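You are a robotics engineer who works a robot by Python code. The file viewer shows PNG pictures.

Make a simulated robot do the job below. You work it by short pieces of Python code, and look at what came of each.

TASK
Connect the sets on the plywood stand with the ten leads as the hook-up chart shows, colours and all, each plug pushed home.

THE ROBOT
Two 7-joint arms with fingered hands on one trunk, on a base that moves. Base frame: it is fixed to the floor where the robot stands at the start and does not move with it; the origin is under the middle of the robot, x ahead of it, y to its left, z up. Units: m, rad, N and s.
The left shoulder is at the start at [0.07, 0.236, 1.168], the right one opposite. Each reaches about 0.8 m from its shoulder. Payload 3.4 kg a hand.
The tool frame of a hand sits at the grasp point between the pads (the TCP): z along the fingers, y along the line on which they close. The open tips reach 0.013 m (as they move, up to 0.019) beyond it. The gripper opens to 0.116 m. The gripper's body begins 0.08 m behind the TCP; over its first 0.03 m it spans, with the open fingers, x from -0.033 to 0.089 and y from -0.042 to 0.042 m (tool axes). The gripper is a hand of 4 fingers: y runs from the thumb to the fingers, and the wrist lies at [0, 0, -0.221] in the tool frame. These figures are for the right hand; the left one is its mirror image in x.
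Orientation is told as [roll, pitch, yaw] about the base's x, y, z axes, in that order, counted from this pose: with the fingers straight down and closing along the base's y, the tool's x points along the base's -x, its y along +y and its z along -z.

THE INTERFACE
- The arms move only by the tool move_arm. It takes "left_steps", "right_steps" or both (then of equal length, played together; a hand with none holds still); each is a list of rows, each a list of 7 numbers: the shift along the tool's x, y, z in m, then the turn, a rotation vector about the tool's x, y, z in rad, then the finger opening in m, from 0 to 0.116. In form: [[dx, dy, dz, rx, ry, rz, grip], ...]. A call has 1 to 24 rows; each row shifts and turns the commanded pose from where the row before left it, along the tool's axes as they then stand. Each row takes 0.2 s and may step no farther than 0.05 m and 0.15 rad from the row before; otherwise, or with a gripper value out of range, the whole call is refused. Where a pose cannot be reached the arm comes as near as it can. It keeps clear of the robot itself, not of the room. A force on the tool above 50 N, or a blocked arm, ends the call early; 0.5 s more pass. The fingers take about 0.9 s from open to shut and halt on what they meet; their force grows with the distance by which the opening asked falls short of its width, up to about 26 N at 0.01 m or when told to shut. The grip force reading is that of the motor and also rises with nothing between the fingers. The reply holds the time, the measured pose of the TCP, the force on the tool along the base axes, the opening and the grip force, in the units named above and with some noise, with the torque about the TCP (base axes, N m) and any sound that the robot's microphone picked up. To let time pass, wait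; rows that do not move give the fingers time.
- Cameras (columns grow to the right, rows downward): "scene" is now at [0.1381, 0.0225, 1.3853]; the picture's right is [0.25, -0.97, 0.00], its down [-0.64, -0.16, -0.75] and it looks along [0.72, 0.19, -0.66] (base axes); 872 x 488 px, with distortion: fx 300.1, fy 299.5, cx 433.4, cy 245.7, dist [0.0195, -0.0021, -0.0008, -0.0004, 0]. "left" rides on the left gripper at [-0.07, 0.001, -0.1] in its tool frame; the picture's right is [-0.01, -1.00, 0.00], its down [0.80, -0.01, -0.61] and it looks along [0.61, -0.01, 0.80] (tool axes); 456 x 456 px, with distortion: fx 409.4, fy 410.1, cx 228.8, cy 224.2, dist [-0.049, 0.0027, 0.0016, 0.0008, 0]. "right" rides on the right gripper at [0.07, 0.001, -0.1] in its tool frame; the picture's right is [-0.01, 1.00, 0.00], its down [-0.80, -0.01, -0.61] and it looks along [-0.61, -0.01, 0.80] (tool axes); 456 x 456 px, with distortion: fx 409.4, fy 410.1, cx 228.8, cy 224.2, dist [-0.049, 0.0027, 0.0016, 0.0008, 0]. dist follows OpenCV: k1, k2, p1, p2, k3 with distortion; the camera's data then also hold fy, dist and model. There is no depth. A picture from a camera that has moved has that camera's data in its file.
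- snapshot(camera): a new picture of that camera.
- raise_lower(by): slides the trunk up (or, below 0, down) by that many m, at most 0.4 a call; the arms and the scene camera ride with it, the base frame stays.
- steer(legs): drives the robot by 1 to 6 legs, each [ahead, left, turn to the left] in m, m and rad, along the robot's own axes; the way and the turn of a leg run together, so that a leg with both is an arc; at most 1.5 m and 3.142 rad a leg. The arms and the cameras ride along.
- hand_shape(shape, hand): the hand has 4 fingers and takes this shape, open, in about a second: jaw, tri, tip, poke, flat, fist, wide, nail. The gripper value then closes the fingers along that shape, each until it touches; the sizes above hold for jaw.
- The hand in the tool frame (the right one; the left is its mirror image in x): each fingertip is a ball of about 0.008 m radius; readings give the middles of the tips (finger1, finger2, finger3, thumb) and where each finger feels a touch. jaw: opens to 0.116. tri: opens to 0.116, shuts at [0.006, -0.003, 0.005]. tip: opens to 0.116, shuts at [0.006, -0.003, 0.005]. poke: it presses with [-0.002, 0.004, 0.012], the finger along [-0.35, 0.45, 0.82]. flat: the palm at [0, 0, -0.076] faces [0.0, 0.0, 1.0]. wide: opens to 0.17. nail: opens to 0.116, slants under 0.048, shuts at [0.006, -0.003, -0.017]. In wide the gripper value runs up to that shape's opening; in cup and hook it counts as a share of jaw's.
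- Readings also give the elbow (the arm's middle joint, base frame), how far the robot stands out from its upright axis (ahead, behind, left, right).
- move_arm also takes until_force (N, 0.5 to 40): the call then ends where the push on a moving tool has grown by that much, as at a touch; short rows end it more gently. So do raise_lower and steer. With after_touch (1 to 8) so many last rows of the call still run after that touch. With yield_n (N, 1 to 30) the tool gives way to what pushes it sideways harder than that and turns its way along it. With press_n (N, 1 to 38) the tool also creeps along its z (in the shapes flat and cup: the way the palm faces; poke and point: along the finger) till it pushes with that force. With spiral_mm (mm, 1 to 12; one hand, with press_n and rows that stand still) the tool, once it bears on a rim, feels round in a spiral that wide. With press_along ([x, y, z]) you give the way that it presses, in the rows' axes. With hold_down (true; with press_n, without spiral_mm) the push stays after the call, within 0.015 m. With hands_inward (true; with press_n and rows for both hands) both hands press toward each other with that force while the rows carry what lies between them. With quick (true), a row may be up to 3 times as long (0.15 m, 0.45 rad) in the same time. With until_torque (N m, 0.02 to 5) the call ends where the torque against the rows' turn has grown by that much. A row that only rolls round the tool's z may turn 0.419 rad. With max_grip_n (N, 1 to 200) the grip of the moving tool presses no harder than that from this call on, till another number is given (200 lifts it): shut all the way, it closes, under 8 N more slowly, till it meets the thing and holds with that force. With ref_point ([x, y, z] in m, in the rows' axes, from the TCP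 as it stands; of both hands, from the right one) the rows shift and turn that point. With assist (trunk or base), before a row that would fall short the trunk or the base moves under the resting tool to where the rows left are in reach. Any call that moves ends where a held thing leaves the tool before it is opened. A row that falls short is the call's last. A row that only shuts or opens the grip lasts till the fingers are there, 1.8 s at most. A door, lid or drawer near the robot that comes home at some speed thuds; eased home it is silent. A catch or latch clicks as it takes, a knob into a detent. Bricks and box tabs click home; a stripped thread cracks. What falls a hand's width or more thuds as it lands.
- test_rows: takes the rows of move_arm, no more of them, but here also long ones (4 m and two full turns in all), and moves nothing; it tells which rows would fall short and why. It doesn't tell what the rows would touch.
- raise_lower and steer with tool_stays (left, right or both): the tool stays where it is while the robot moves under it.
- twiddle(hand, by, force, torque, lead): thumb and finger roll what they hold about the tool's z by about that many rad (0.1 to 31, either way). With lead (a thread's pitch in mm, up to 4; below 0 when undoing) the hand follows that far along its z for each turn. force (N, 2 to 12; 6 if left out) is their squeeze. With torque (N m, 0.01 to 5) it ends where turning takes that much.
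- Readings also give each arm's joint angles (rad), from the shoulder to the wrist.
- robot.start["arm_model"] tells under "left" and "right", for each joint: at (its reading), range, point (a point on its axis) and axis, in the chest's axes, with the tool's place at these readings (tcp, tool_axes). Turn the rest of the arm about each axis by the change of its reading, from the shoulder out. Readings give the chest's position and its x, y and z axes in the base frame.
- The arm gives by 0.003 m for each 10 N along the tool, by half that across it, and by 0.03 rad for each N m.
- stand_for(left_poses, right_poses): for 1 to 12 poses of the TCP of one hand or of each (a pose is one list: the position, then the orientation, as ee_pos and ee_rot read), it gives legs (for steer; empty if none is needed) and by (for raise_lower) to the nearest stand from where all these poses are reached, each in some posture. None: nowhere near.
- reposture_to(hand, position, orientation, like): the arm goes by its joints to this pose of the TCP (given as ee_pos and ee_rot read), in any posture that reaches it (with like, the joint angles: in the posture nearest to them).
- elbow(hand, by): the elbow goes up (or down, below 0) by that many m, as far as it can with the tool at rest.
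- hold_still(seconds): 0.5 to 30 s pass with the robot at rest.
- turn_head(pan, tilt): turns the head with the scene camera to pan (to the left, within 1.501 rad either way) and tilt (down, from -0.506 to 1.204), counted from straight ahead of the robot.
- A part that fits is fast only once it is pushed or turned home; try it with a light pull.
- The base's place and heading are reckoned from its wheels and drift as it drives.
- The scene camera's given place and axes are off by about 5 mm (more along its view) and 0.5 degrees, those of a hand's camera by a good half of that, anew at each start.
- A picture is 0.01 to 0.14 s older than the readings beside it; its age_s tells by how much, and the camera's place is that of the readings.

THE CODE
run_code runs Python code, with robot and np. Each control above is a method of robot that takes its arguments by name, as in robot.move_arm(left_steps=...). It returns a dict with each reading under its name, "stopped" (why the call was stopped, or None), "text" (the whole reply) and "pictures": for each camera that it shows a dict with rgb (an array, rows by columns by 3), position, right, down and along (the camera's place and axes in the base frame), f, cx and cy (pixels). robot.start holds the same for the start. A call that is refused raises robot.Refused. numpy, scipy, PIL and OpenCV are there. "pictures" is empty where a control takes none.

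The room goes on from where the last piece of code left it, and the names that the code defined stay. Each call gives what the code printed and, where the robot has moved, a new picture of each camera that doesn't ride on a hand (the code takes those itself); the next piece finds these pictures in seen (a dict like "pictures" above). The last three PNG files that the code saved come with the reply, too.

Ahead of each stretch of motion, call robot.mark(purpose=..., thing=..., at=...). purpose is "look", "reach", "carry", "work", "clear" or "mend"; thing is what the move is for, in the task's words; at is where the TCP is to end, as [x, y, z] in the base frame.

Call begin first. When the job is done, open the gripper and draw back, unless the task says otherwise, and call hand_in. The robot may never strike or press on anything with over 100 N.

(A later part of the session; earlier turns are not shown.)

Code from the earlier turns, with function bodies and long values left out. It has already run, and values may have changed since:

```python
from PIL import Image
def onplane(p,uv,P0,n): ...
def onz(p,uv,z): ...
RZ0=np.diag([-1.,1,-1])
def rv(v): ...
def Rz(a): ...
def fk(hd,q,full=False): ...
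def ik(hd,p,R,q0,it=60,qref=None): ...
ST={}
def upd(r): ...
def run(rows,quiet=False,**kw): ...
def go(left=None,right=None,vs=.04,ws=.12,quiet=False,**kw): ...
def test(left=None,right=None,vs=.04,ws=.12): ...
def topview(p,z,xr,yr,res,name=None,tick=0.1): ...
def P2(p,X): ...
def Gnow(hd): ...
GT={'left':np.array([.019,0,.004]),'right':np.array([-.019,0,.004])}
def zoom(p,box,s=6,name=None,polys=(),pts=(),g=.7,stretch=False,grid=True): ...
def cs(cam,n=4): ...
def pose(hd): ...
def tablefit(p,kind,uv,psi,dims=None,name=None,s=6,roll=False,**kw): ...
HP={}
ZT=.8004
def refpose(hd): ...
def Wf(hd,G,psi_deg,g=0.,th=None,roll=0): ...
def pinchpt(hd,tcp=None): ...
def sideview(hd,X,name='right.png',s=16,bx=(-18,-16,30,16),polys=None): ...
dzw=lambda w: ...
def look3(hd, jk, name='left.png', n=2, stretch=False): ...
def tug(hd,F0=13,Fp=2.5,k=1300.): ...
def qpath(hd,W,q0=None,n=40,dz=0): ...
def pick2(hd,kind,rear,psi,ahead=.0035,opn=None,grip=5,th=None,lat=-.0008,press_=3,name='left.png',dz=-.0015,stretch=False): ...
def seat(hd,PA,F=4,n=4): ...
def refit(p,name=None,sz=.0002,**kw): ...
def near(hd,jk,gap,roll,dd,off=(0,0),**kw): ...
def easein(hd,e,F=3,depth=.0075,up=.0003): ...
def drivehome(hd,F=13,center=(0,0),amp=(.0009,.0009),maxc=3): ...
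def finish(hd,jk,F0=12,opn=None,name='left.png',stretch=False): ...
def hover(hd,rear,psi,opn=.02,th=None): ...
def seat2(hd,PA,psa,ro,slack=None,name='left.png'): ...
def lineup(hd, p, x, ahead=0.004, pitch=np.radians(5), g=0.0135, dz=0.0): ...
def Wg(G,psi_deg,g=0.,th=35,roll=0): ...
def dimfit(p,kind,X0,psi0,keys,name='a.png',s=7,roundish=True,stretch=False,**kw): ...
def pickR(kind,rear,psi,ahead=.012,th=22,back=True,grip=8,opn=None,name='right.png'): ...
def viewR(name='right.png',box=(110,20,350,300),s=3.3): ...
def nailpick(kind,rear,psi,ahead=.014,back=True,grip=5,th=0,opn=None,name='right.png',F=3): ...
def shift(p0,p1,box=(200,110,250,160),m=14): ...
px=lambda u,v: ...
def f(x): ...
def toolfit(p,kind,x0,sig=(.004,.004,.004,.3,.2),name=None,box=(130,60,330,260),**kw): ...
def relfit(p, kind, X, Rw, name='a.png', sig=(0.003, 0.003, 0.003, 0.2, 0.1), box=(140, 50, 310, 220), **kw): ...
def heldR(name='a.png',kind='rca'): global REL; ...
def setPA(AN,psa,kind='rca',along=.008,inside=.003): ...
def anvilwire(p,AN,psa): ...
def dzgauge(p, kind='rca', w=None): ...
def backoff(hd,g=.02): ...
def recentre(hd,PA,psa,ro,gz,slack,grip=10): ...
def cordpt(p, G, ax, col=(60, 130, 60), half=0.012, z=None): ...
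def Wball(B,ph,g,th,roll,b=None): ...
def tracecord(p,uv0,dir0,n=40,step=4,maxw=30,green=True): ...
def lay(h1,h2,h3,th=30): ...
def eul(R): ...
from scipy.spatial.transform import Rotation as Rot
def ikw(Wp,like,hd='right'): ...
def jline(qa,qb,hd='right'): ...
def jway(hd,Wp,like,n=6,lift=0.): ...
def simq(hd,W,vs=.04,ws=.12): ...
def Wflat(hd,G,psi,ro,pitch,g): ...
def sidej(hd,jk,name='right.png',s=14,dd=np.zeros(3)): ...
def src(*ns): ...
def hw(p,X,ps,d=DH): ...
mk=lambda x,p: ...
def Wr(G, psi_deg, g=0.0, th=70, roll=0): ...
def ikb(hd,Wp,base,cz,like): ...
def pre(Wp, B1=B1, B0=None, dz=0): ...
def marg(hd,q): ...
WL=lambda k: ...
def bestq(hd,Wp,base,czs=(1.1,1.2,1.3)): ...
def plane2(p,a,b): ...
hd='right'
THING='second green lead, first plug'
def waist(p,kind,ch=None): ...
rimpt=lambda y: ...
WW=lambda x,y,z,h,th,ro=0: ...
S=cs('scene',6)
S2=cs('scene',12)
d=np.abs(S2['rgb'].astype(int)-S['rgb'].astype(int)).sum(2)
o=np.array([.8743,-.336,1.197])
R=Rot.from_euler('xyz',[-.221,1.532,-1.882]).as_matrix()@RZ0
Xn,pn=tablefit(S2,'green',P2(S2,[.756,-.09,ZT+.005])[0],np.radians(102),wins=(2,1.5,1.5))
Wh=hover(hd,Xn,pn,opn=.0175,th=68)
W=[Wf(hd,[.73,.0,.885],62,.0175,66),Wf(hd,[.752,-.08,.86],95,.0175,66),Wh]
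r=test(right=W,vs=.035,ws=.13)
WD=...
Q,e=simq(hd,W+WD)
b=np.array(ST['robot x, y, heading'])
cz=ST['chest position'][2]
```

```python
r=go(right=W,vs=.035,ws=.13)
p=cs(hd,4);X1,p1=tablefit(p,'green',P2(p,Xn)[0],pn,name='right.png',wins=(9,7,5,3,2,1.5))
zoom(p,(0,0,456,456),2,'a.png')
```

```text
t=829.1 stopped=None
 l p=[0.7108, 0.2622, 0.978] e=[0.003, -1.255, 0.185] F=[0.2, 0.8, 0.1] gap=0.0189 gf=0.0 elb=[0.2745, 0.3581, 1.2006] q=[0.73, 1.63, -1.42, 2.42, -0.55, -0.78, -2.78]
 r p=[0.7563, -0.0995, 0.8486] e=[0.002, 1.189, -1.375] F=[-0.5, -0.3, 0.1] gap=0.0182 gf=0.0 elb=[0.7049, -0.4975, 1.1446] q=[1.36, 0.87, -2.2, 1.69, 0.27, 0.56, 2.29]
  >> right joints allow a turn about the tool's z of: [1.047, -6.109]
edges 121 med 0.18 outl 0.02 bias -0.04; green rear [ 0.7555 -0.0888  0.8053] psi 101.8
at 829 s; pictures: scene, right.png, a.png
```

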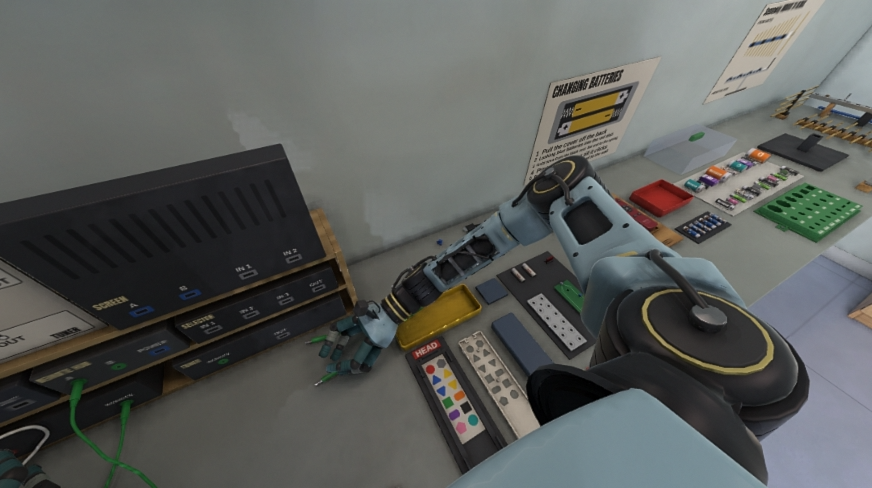

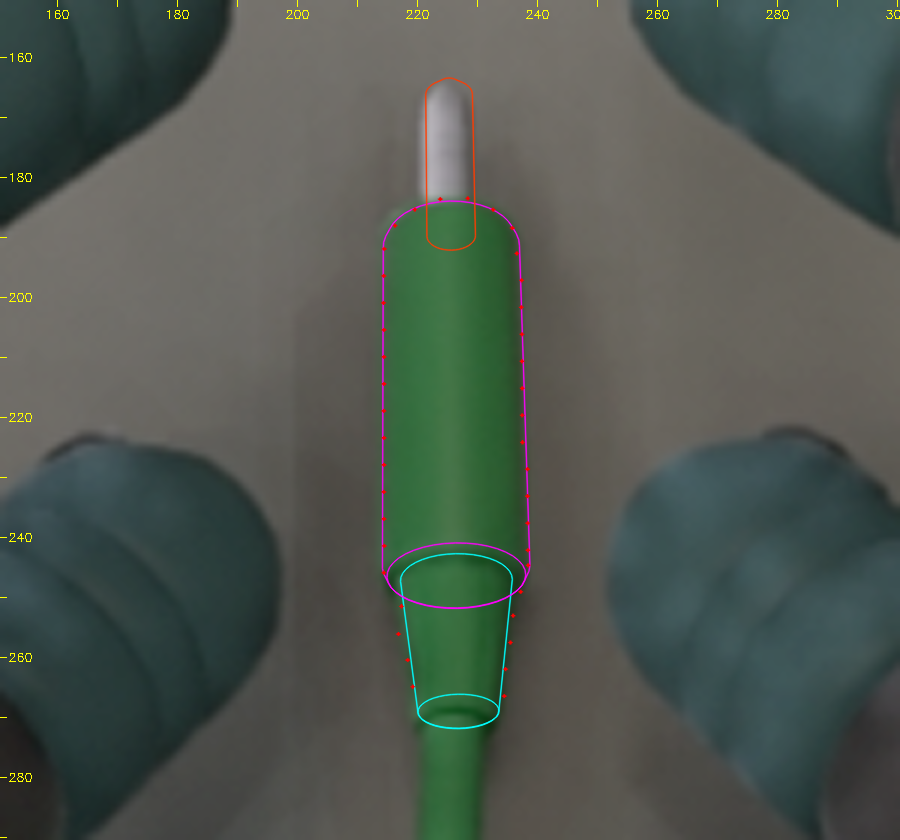

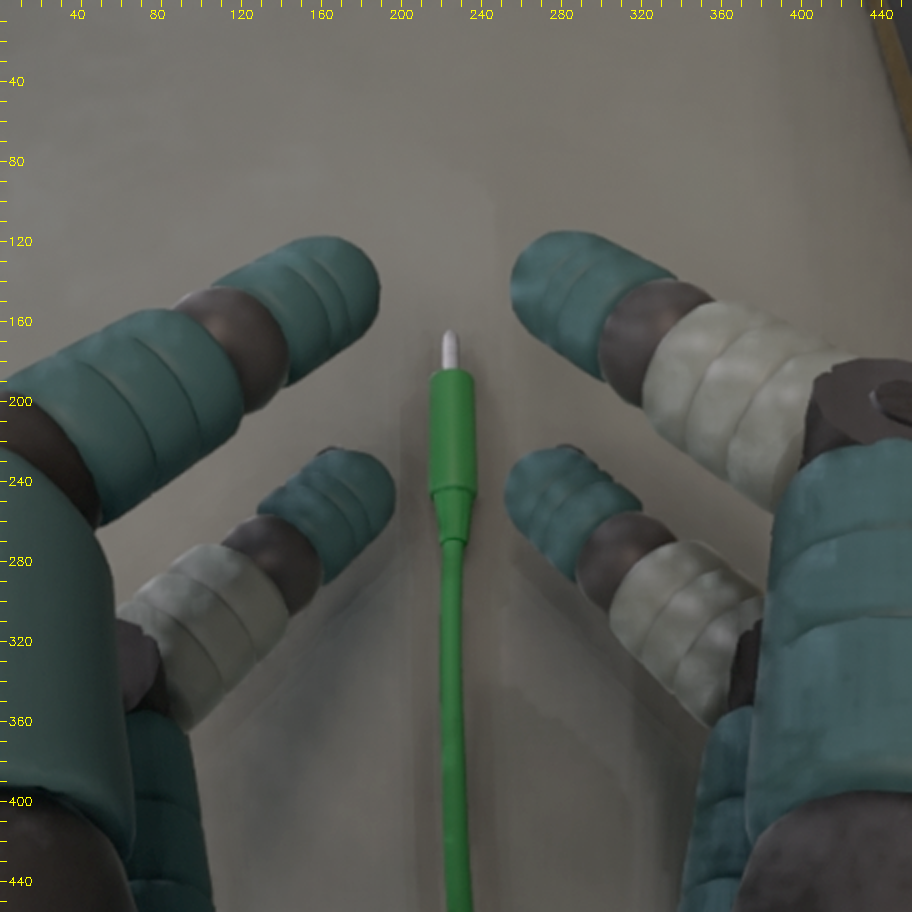

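```python
p=pick2(hd,'green',X1,p1,ahead=.0065,th=np.radians(69),press_=3.5,grip=4,opn=.0145,dz=-.003,name='right.png')
dz=dzgauge(p,'green');w=waist(p,'green')[0]
WD=[WW(.745,-.078,.817,101,68),WW(.675,-.045,.82,92,66),WW(.65,.015,.82,62,66),WW(.70,.062,.818,30,66),WW(.75,.08,.811,18,68)]
r=test(right=WD,vs=.025,ws=.12)
```

```text
off [-1.5 -2.4  0. ] G [ 0.7547 -0.0826  0.8083] [1.0, -0.7, 5.5] [None, [-0.0207, 0.0078, 0.0106], [-0.0196, -0.0032, 0.0063], None] [[0.0189, 0.0058, 0.0047], [-0.0189, 0.0106, 0.0062], [-0.0189, -0.0099, 0.0053], [0.0182, -0.0059, 0.0045]] 832.7
neck -3.75 -0.013; edges 105 med 0.18 outl 0.09 bias 0.20; right green ahead,left,dz mm [ 4.73  0.54 -2.83] ypr [ 1.6 -0.1  0. ]
waist 18.4 half-gap 10.25 -> dz -0.4 touch [None, [-0.0207, 0.0078, 0.0106], [-0.0196, -0.0032, 0.0063], None]
16 rows: right hand would fall short: row 16 (row 16: the arm would meet the robot's body; short by 0.007 m and 0.017 rad; the last pose is in reach with the trunk moved by -0.1 m; with assist the robot looks for a place from which the rows are in reach)
right fingertips at the last pose, as now bent (base frame): [[0.767, 0.078, 0.845], [0.756, 0.07, 0.809], [0.749, 0.089, 0.81], [0.762, 0.089, 0.844]]
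at 833 s; pictures: scene, right.png
```

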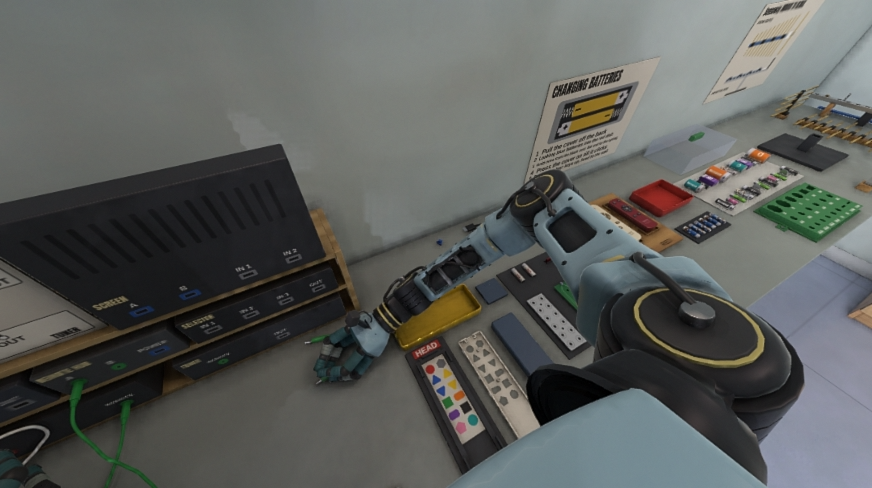

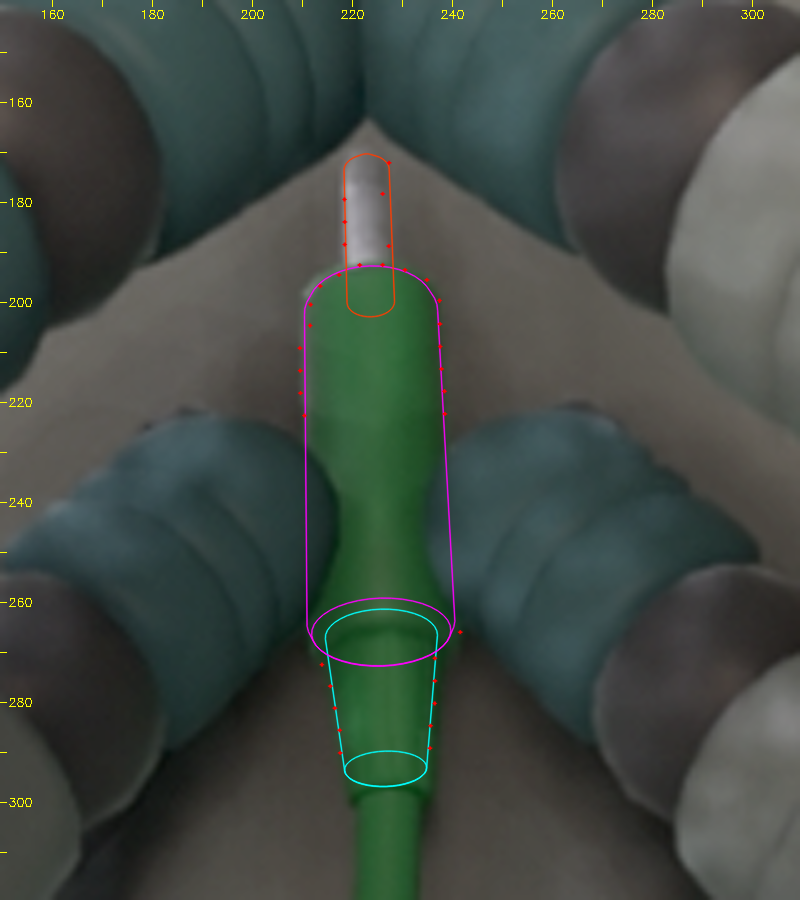

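```python
WD=[WW(.745,-.078,.817,101,68),WW(.675,-.045,.82,92,66),WW(.65,.01,.82,62,66),WW(.695,.052,.818,33,66),WW(.742,.068,.811,22,68)]
r=test(right=WD,vs=.025,ws=.12)
if 'every row' in r['text']:
    robot.mark(purpose='carry',thing=THING,at=WD[-1][0].tolist())
    r=go(right=WD,vs=.025,ws=.12)
    p=cs(hd,2);zoom(p,(0,0,456,456),2,'right.png')
```

```text
16 rows: every row is in reach
right fingertips at the last pose, as now bent (base frame): [[0.759, 0.067, 0.845], [0.749, 0.058, 0.809], [0.74, 0.077, 0.81], [0.753, 0.078, 0.844]]
t=836.9 stopped=None
 l p=[0.7104, 0.2627, 0.9779] e=[0.003, -1.257, 0.188] F=[-0.5, -0.9, -0.5] gap=0.0189 gf=0.1 elb=[0.2759, 0.3599, 1.1979] q=[0.73, 1.63, -1.43, 2.42, -0.55, -0.78, -2.78]
 r p=[0.7464, 0.069, 0.8292] e=[-0.004, 1.185, -2.765] F=[0.4, 0.0, 0.8] gap=0.0002 gf=3.8 elb=[0.4765, -0.302, 0.9363] q=[0.03, -0.12, -1.02, 1.47, -1.13, -0.99, 2.85]
  >> right joints allow a turn about the tool's z of: [0.0, -6.283]
at 837 s; pictures: scene, right.png
```

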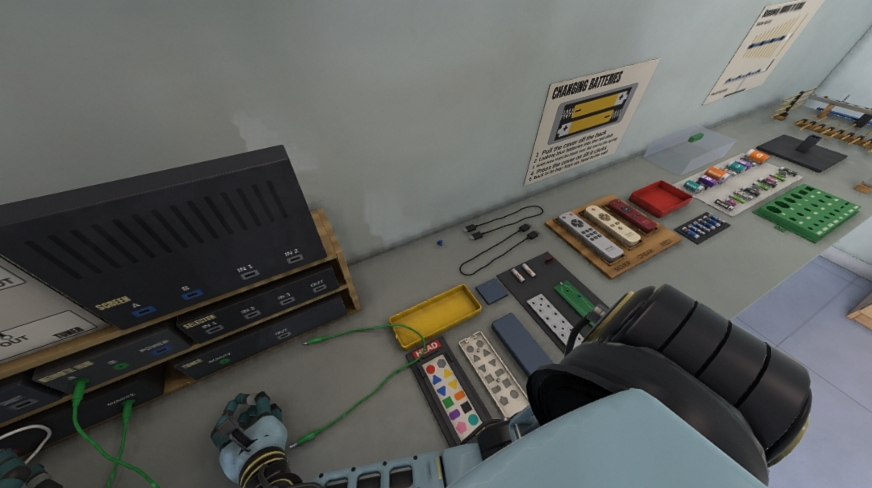

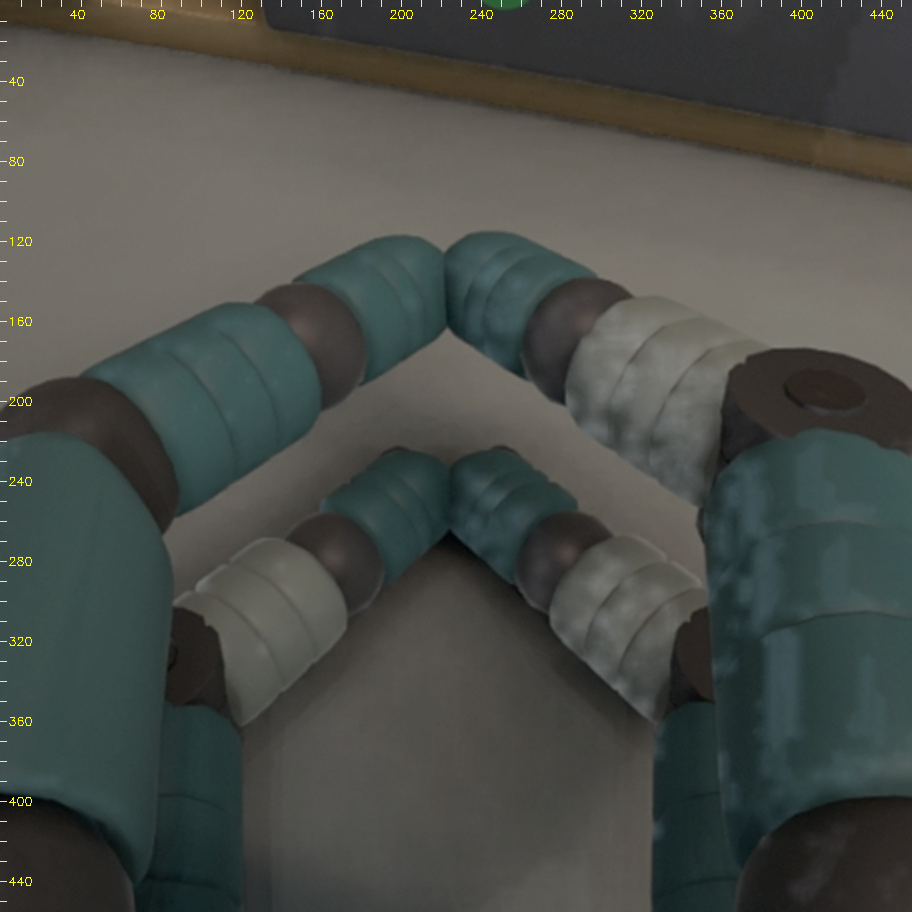

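```python
HP.pop(hd,None);ST['right_touch']=None
S2=cs('scene',16);topview(S2,ZT+.004,(.5,.9),(-.36,.14),.0004,'a.png',tick=.05)
zoom(S2,(280,290,490,470),5.5,'b.png')
```

```text
at 837 s; pictures: a.png, b.png
```

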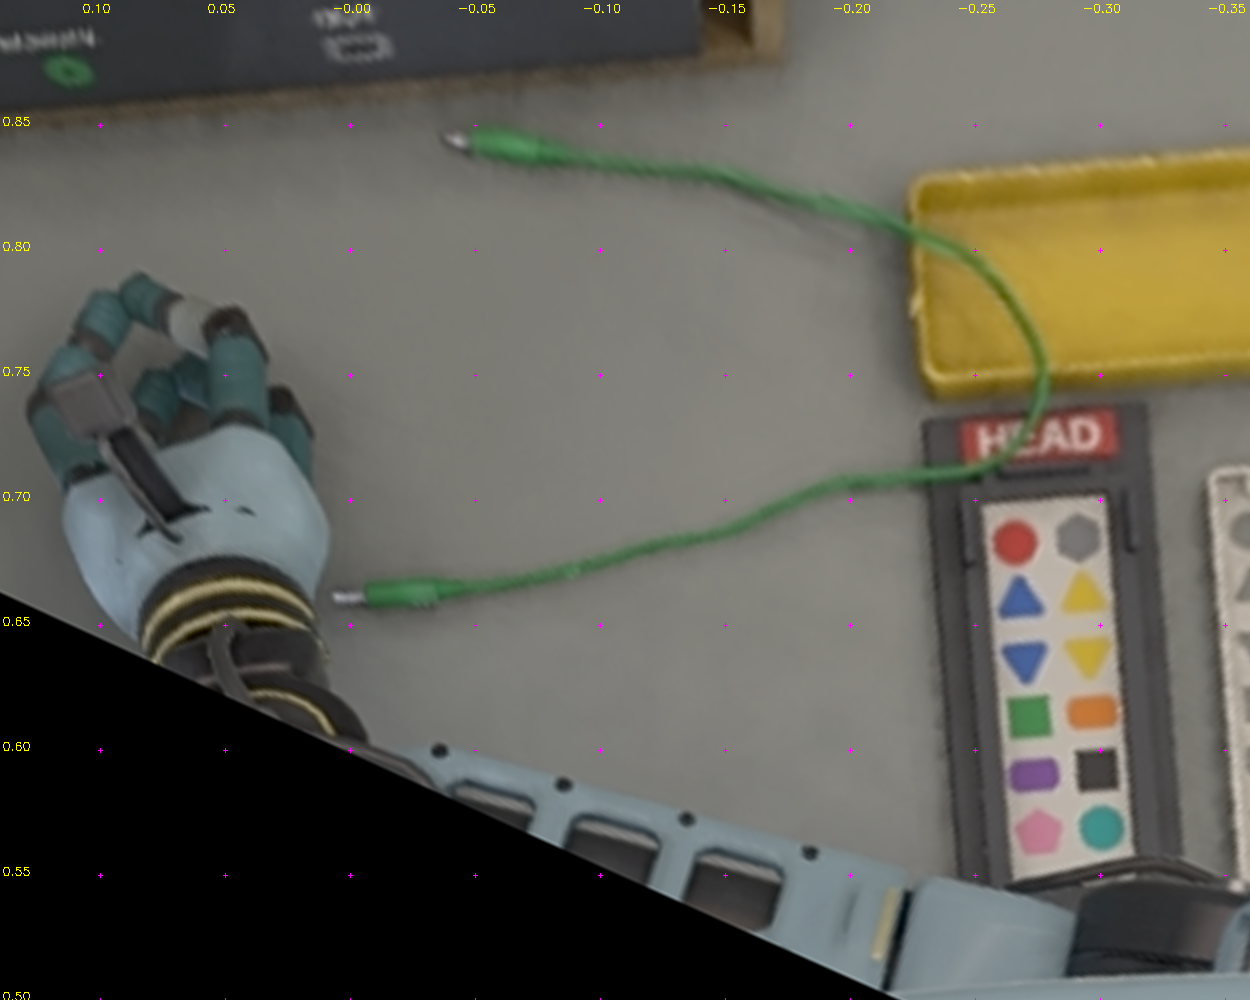

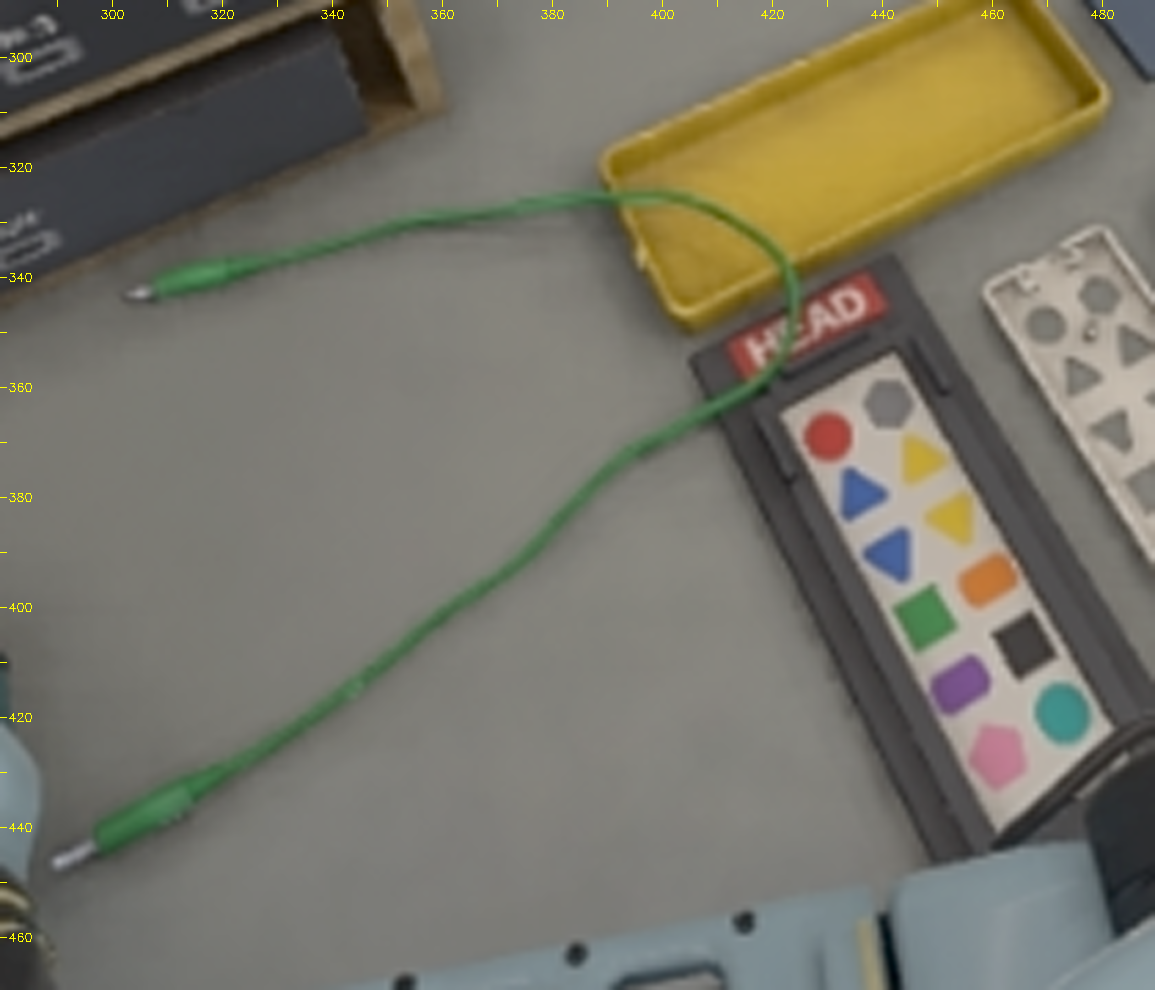

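```python
for uv in[(392,325.5),(403,326),(412,329),(420,334),(424,341),(423,350),(417,360)]: print(uv,onz(S2,uv,.828))
CA=onz(S2,(413,329.5),.828)
for h,th in[(45,40),(55,45),(45,30)]:
    W=[Wf(hd,[.74,.0,.87],30,.02,62),Wf(hd,[.755,-.16,.89],h-5,.02,50),Wf(hd,CA+Rz(np.radians(h))@[-.005,0,.032],h,.02,th)]
    W2=[Wf(hd,CA+[0,0,-.004],h,.02,th),Wf(hd,[.76,-.2,1.0],70,0,55),Wf(hd,[.76,-.09,1.11],90,0,60),Wf(hd,[.76,-.08,1.07],95,0,60),Wf(hd,[.685,.01,.95],100,0,55),Wf(hd,[.615,.095,.83],105,0,50)]
    Q,e=simq(hd,W+W2);print(h,th,e);print(np.round(Q[::4],2));r=test(right=W);r=test(right=W+W2)
```

```text
(392, 325.5) [ 0.7933 -0.2242  0.828 ]
(403, 326) [ 0.7825 -0.2455  0.828 ]
(412, 329) [ 0.768  -0.2607  0.828 ]
(420, 334) [ 0.7503 -0.272   0.828 ]
(424, 341) [ 0.7324 -0.2737  0.828 ]
(423, 350) [ 0.7154 -0.2643  0.828 ]
(417, 360) [ 0.7013 -0.2455  0.828 ]
45 40 0.1708757222380927
[[ 0.03 -0.12 -1.02  1.46 -1.13 -0.98  2.86]
 [-0.09  0.26 -0.87  2.17 -0.52 -1.08  2.26]
 [-0.26  0.91 -0.39  2.5   0.27 -0.99  2.12]
 [-0.41  1.24 -0.28  2.33  0.56 -0.61  2.  ]
 [-0.18  2.04 -0.23  2.5   0.7  -0.01  2.41]
 [-0.32  2.52  0.26  2.27  0.83  0.44  2.69]
 [-0.89  2.55  0.59  2.16  0.87  0.25  2.38]
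 [-1.15  2.57  0.77  2.24  2.86  0.04  0.25]]
10 rows: every row is in reach
right fingertips at the last pose, as now bent (base frame): [[0.787, -0.251, 0.883], [0.766, -0.272, 0.859], [0.757, -0.263, 0.859], [0.777, -0.243, 0.883]]
31 rows: every row is in reach
right fingertips at the last pose, as now bent (base frame): [[0.614, 0.119, 0.858], [0.62, 0.095, 0.829], [0.609, 0.092, 0.829], [0.603, 0.115, 0.858]]
55 45 0.17087541159181857
[[ 0.03 -0.12 -1.02  1.46 -1.13 -0.98  2.86]
 [-0.08  0.29 -0.86  2.18 -0.46 -1.05  2.23]
 [-0.23  1.12 -0.39  2.46  0.47 -0.77  2.04]
 [-0.37  1.39 -0.37  2.27  0.68 -0.35  1.88]
 [-0.18  2.04 -0.23  2.5   0.88  0.01  2.23]
 [-0.3   2.57  0.23  2.27  0.91  0.48  2.63]
 [-0.88  2.57  0.58  2.16  0.91  0.26  2.35]
 [-1.15  2.57  0.77  2.24  2.86  0.04  0.24]]
10 rows: every row is in reach
right fingertips at the last pose, as now bent (base frame): [[0.783, -0.249, 0.885], [0.767, -0.272, 0.859], [0.757, -0.265, 0.859], [0.772, -0.243, 0.885]]
31 rows: right hand would fall short: row 20, 21, 22, 23, 24 (row 20: joint 1, 2 at its end (1 is at the shoulder); short by 0.021 m and 0.017 rad; another posture of the arm reaches the last pose; with assist the robot looks for a place from which the rows are in reach)
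right fingertips at the last pose, as now bent (base frame): [[0.613, 0.119, 0.858], [0.62, 0.095, 0.83], [0.608, 0.092, 0.83], [0.602, 0.115, 0.858]]
45 30 0.1708823971032483
[[ 0.03 -0.12 -1.02  1.46 -1.13 -0.98  2.86]
 [-0.1   0.27 -0.86  2.18 -0.5  -1.08  2.25]
 [-0.21  0.92 -0.39  2.5   0.35 -1.07  2.09]
 [-0.23  1.12 -0.34  2.31  0.71 -0.9   1.85]
 [-0.58  1.31  0.32  2.5   1.34 -0.67  1.43]
 [-0.72  2.01  0.77  2.29  2.4  -0.39  0.91]
 [-1.15  2.31  0.9   2.16  2.53 -0.22  0.56]
 [-1.15  2.57  0.77  2.23  2.86  0.03  0.25]]
11 rows: every row is in reach
right fingertips at the last pose, as now bent (base frame): [[0.789, -0.248, 0.877], [0.766, -0.272, 0.859], [0.757, -0.263, 0.859], [0.78, -0.241, 0.877]]
31 rows: every row is in reach
right fingertips at the last pose, as now bent (base frame): [[0.613, 0.119, 0.858], [0.62, 0.095, 0.829], [0.608, 0.092, 0.829], [0.602, 0.115, 0.858]]
at 837 s; pictures: scene
```

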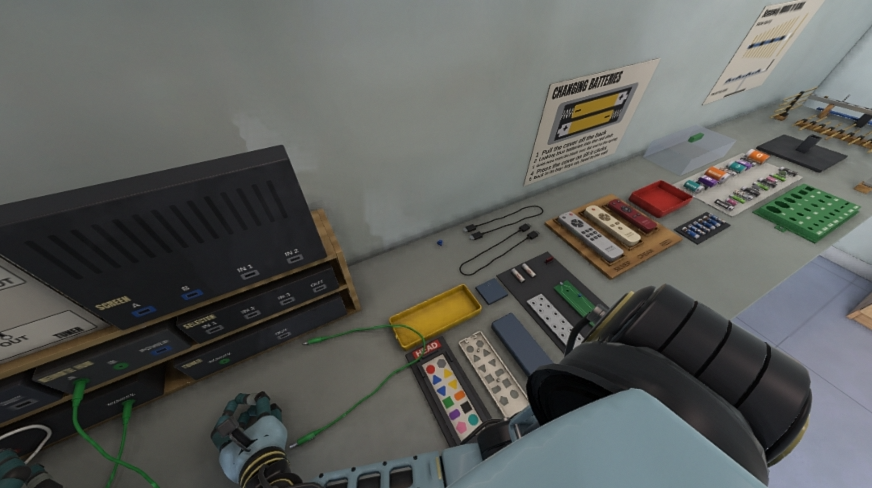

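```python
def simd(hd,W,dz,q0=None,step=3):
    o,R=pose(hd);pts=[(o+[0,0,dz],R,0)]+W;q=np.array(ST[hd+'_joint angles'] if q0 is None else q0);c=np.array(ST['chest position'])+[0,0,dz];A=np.array(ST['chest axes']).T
    for a,b in zip(pts[:-1],pts[1:]):
        w=Rot.from_matrix(a[1].T@b[1]).as_rotvec();em=0
        for u in np.linspace(0,1,8)[1:]:
            q,e=ik(hd,A.T@(a[0]+(b[0]-a[0])*u-c),A.T@a[1]@rv(w*u),q);em=max(em,e)
        print(np.round(b[0]+b[1]@GT[hd],3),np.round(q,2),'%.3f'%em,np.round(c+A@fk(hd,q,True)[2][3],2))
CA=onz(S2,(411,328.7),.828);h,th=42,42
W=[Wf(hd,[.765,-.13,.91],h-5,.02,55),Wf(hd,CA+Rz(np.radians(h))@[-.005,0,.032],h,.02,th)]
W2=[Wf(hd,CA+[0,0,-.004],h,.02,th),Wf(hd,[.78,-.17,.98],55,0,60),Wf(hd,[.78,-.07,1.10],75,0,72),Wf(hd,[.775,-.06,1.07],80,0,72),Wf(hd,[.70,.03,.95],92,0,62),Wf(hd,[.625,.11,.83],100,0,52)]
for dz in(.12,.18): print(dz);simd(hd,W+W2,dz)
```

```text
0.12
[ 0.765 -0.13   0.91 ] [-0.11  0.68 -0.8   2.1  -0.32 -0.76  2.46] 0.000 [ 0.51 -0.51  1.1 ]
[ 0.766 -0.262  0.86 ] [-0.11  1.13 -0.78  2.07  0.08 -0.52  2.41] 0.000 [ 0.54 -0.59  1.19]
[ 0.77  -0.259  0.824] [-0.09  1.02 -0.82  1.93  0.04 -0.46  2.38] 0.000 [ 0.54 -0.57  1.16]
[ 0.78 -0.17  0.98] [ 0.01  1.16 -0.76  2.26  0.09 -0.38  2.35] 0.000 [ 0.56 -0.59  1.2 ]
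[ 0.78 -0.07  1.1 ] [ 0.82  1.14 -1.28  2.24  0.83 -0.2   1.85] 0.000 [ 0.64 -0.56  1.24]
[ 0.775 -0.06   1.07 ] [ 1.11  1.09 -1.65  2.13  1.03 -0.03  1.66] 0.000 [ 0.66 -0.54  1.26]
[0.7  0.03 0.95] [ 0.96  0.63 -1.71  1.82  0.93 -0.16  1.58] 0.000 [ 0.69 -0.44  1.19]
[0.625 0.11  0.83 ] [ 0.9   0.12 -1.91  1.29  1.   -0.15  1.52] 0.000 [ 0.67 -0.31  1.15]
0.18
[ 0.765 -0.13   0.91 ] [-0.09  0.62 -0.86  1.88 -0.48 -0.62  2.61] 0.000 [ 0.51 -0.5   1.15]
[ 0.766 -0.262  0.86 ] [-0.02  1.01 -0.94  1.84 -0.09 -0.41  2.54] 0.000 [ 0.54 -0.57  1.22]
[ 0.77  -0.259  0.824] [-0.    0.9  -0.95  1.67 -0.14 -0.34  2.52] 0.000 [ 0.54 -0.55  1.2 ]
[ 0.78 -0.17  0.98] [ 0.03  1.06 -0.88  2.07 -0.17 -0.28  2.51] 0.000 [ 0.56 -0.57  1.23]
[ 0.78 -0.07  1.1 ] [ 0.8   1.08 -1.41  2.11  0.24 -0.07  2.32] 0.000 [ 0.64 -0.55  1.28]
[ 0.775 -0.06   1.07 ] [ 0.88  1.01 -1.55  1.98  0.24  0.05  2.3 ] 0.000 [ 0.66 -0.53  1.28]
[0.7  0.03 0.95] [ 0.93  0.54 -1.83  1.61  0.2   0.01  2.29] 0.000 [ 0.69 -0.42  1.23]
[0.625 0.11  0.83 ] [ 0.85 -0.04 -2.09  0.96  0.26  0.09  2.36] 0.000 [ 0.65 -0.27  1.2 ]
at 837 s; pictures: none, as the robot has not moved
```

```python
THING='second green lead'
robot.mark(purpose='mend',thing=THING,at=W[-1][0].tolist())
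r=upd(robot.raise_lower(by=.12))
r=test(right=W,vs=.04,ws=.12)
if 'every row' in r['text']:
    r=go(right=W,vs=.04,ws=.12)
    p=cs(hd,5);G=Gnow(hd);o,R=p['tcp']
    zoom(p,(80,120,380,420),3.4,'right.png',pts=[(P2(p,CA)[0],(255,0,255))])
```

```text
10 rows: every row is in reach
right fingertips at the last pose, as now bent (base frame): [[0.79, -0.25, 0.886], [0.769, -0.269, 0.861], [0.761, -0.26, 0.861], [0.781, -0.242, 0.886]]
t=841.7 stopped=None
 l p=[0.7124, 0.2608, 1.0975] e=[0.003, -1.254, 0.186] F=[-0.2, 0.6, 0.6] gap=0.0189 gf=0.2 elb=[0.2765, 0.3596, 1.3204] q=[0.73, 1.62, -1.43, 2.41, -0.56, -0.78, -2.78]
 r p=[0.7745, -0.2592, 0.8775] e=[0.0, 0.736, -2.408] F=[0.9, 0.3, -0.1] gap=0.0213 gf=0.0 elb=[0.5416, -0.5976, 1.1925] q=[-0.12, 1.15, -0.79, 2.08, 0.05, -0.51, 2.45]
  >> right joints allow a turn about the tool's z of: [2.269, -6.283]
at 842 s; pictures: scene, right.png
```

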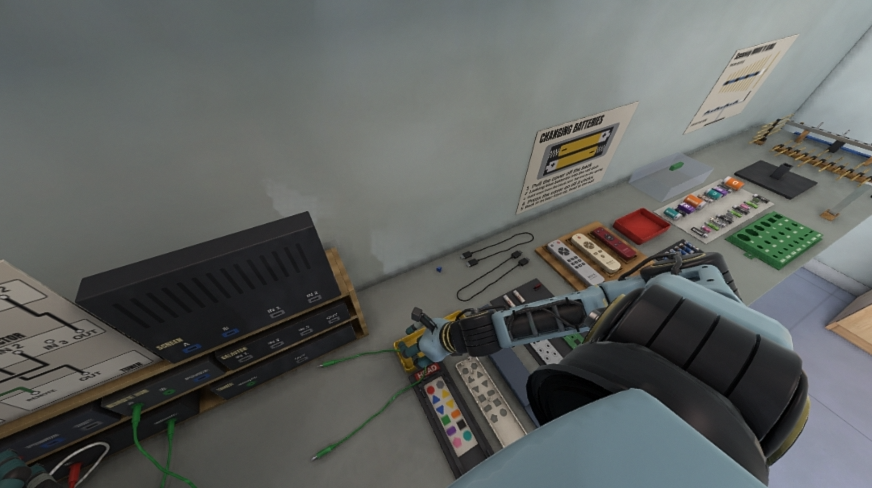

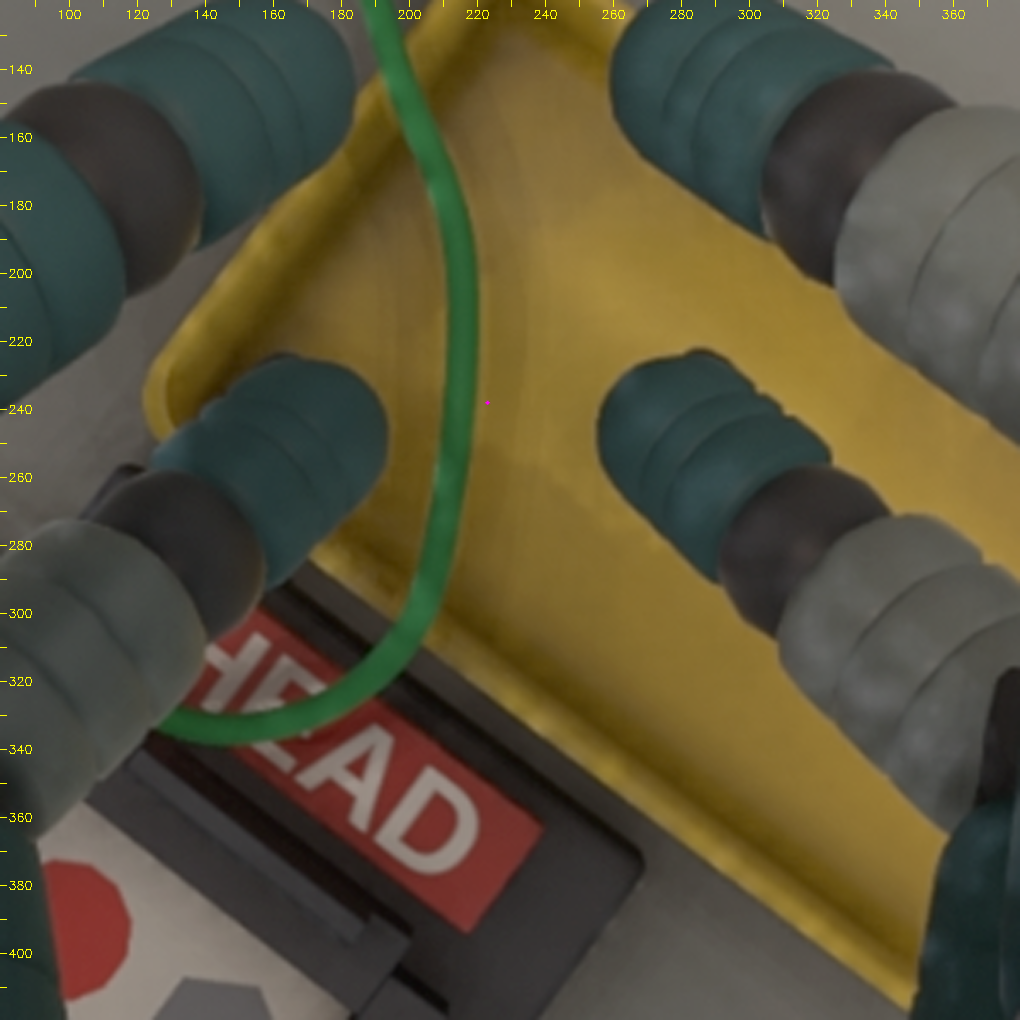

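```python
C=onz(p,(215.5,222),.830);print(C);Gt=C*[1,1,0]+Rz(np.radians(h))@[0,-.0018,0]+[0,0,.8232]
W=[Wf(hd,Gt+[0,0,.015],h,.012,th-3),Wf(hd,Gt,h,.012,th-5)]
r=go(right=W,vs=.012,ws=.08,until_force=3,quiet=True);print(Gnow(hd),r['right_wrist_force'],r.get('right_touch'))
p=cs(hd,3);a=zoom(p,(130,140,330,340),3.2,None)
r=run({hd:[[0,0,0,0,0,0,0.]]*2},max_grip_n=8,quiet=True);print(Gnow(hd),r['right_wrist_force'],r.get('right_touch'),r['right_fingertips'])
p=cs(hd,3);Image.fromarray(np.hstack([a,zoom(p,(130,140,330,340),3.2,None)])).save('right.png')
```

```text
[ 0.7724 -0.2525  0.83  ]
[ 0.7712 -0.2538  0.8239] [-0.6, -1.0, 1.0] None
[ 0.7716 -0.254   0.8244] [0.4, 0.6, -0.6] None [[0.0192, 0.0067, 0.005], [-0.0188, 0.0057, 0.0049], [-0.0185, -0.0062, 0.0047], [0.0197, -0.0052, 0.0043]]
at 845 s; pictures: scene, right.png
```

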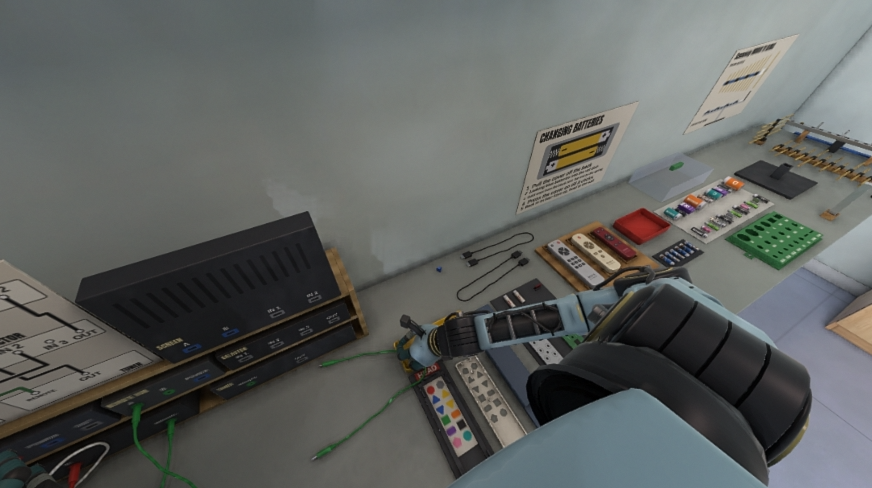

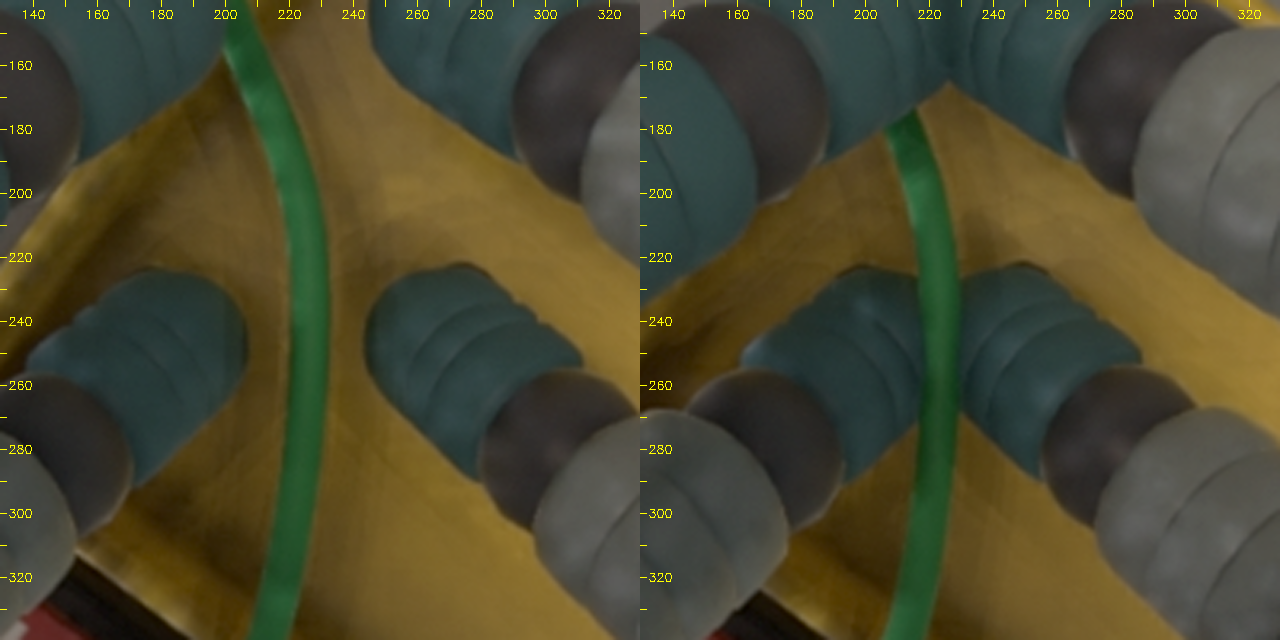

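```python
W=[WW(.772,-.235,.89,45,42),WW(.775,-.15,1.03,52,55),WW(.78,-.105,1.145,58,62),WW(.78,-.10,1.15,58,62)]
W2=[WW(.77,-.09,1.11,58,60),WW(.70,0,.985,62,55),WW(.635,.085,.87,68,50),WW(.615,.11,.826,70,48)]
simd(hd,W+W2,0);r=test(right=W,vs=.035);r2=test(right=W+W2,vs=.04)
if 'every row' in r['text']:
    robot.mark(purpose='carry',thing=THING,at=W[-1][0].tolist())
    r=go(right=W,vs=.03,ws=.1)
    S=cs('scene',3);zoom(S,(200,180,520,488),3.2,'a.png')
```

```text
[ 0.772 -0.235  0.89 ] [ 0.03  1.13 -0.85  2.14  0.22 -0.61  2.31] 0.000 [ 0.56 -0.59  1.19]
[ 0.775 -0.15   1.03 ] [ 0.19  1.12 -0.79  2.41  0.31 -0.73  2.26] 0.000 [ 0.58 -0.58  1.19]
[ 0.78  -0.105  1.145] [ 0.49  1.05 -0.73  2.5   0.63 -0.86  2.15] 0.000 [ 0.62 -0.56  1.2 ]
[ 0.78 -0.1   1.15] [ 0.51  1.02 -0.73  2.5   0.64 -0.89  2.15] 0.000 [ 0.62 -0.55  1.2 ]
[ 0.77 -0.09  1.11] [ 0.45  0.96 -0.81  2.46  0.5  -0.9   2.15] 0.000 [ 0.62 -0.54  1.18]
[0.7   0.    0.985] [ 0.32  0.55 -1.12  2.16  0.07 -0.91  2.13] 0.000 [ 0.59 -0.45  1.1 ]
[0.635 0.085 0.87 ] [ 0.28  0.2  -1.29  1.65 -0.08 -0.74  2.12] 0.000 [ 0.56 -0.37  1.07]
[0.615 0.11  0.826] [ 0.28  0.07 -1.32  1.41 -0.11 -0.65  2.12] 0.000 [ 0.55 -0.33  1.06]
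12 rows: every row is in reach
right fingertips at the last pose, as now bent (base frame): [[0.797, -0.088, 1.182], [0.787, -0.103, 1.148], [0.777, -0.097, 1.148], [0.787, -0.082, 1.182]]
21 rows: every row is in reach
right fingertips at the last pose, as now bent (base frame): [[0.632, 0.133, 0.853], [0.623, 0.109, 0.824], [0.611, 0.113, 0.824], [0.621, 0.137, 0.853]]
t=848.6 stopped=None
 l p=[0.7121, 0.261, 1.0976] e=[0.003, -1.256, 0.186] F=[-0.3, 0.2, 0.4] gap=0.0189 gf=0.0 elb=[0.2775, 0.357, 1.3168] q=[0.73, 1.63, -1.43, 2.41, -0.56, -0.78, -2.78]
 r p=[0.7847, -0.0964, 1.1679] e=[-0.007, 1.078, -2.143] F=[0.9, -0.4, -0.1] gap=0.0001 gf=8.0 elb=[0.622, -0.5515, 1.1966] q=[0.49, 1.03, -0.72, 2.51, 0.63, -0.9, 2.15]
  >> right joints allow a turn about the tool's z of: [1.92, -6.283]
at 849 s; pictures: scene, a.png
```

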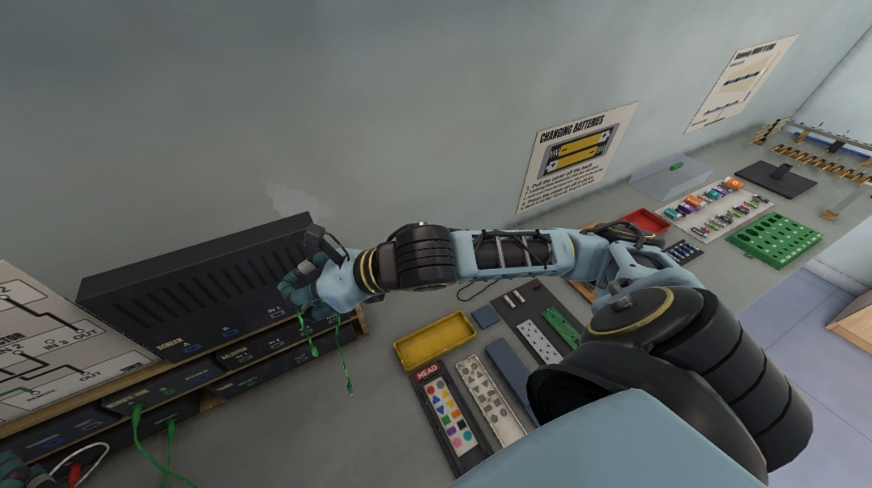

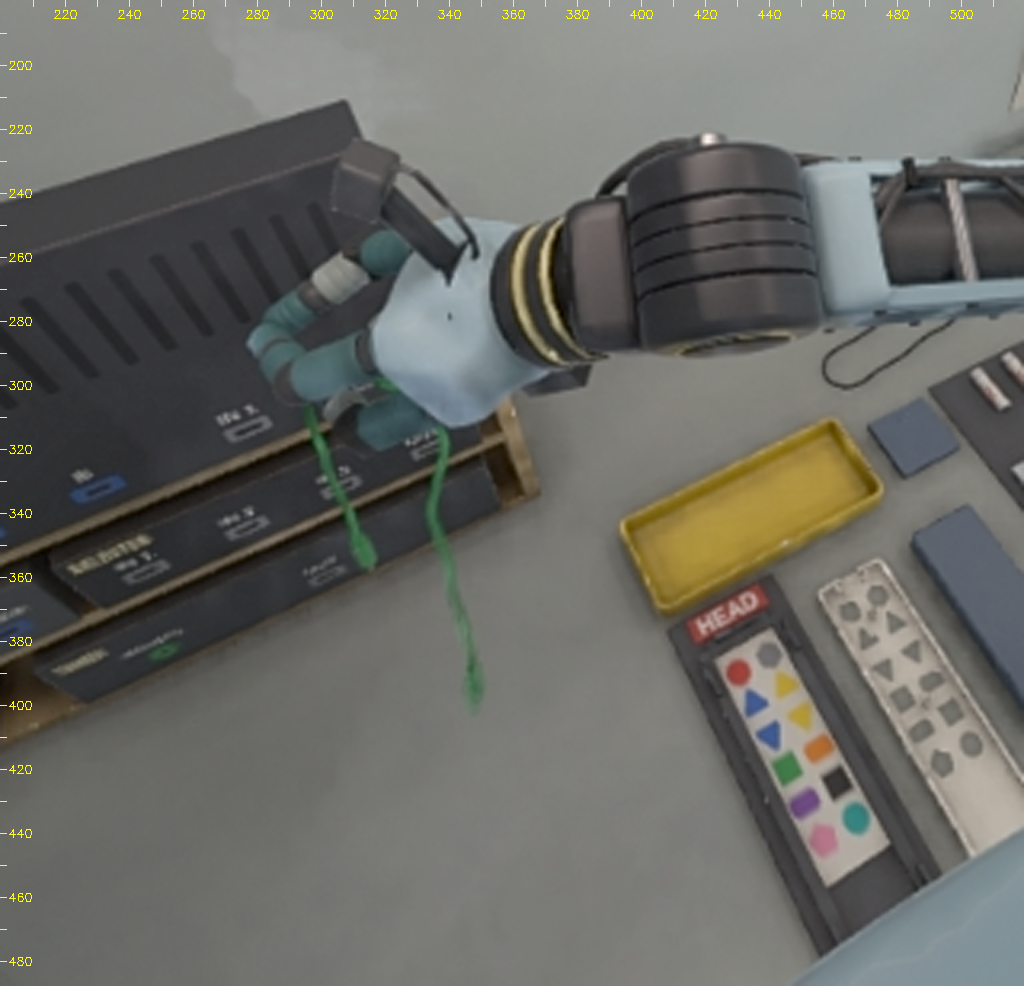

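```python
W2=[WW(.778,-.095,1.12,58,61),WW(.745,-.055,1.06,60,58),WW(.69,.015,.965,62,55),WW(.635,.085,.87,68,50),WW(.615,.11,.824,70,48)]
robot.mark(purpose='carry',thing=THING,at=W2[-1][0].tolist())
r=go(right=W2,vs=.028,ws=.1,quiet=True);print(r.get('heard'),r['right_wrist_force'])
p=cs(hd,3);zoom(p,(0,0,456,456),2,'right.png')
```

```text
None [-0.2, 0.9, -0.1]
at 854 s; pictures: scene, right.png
```

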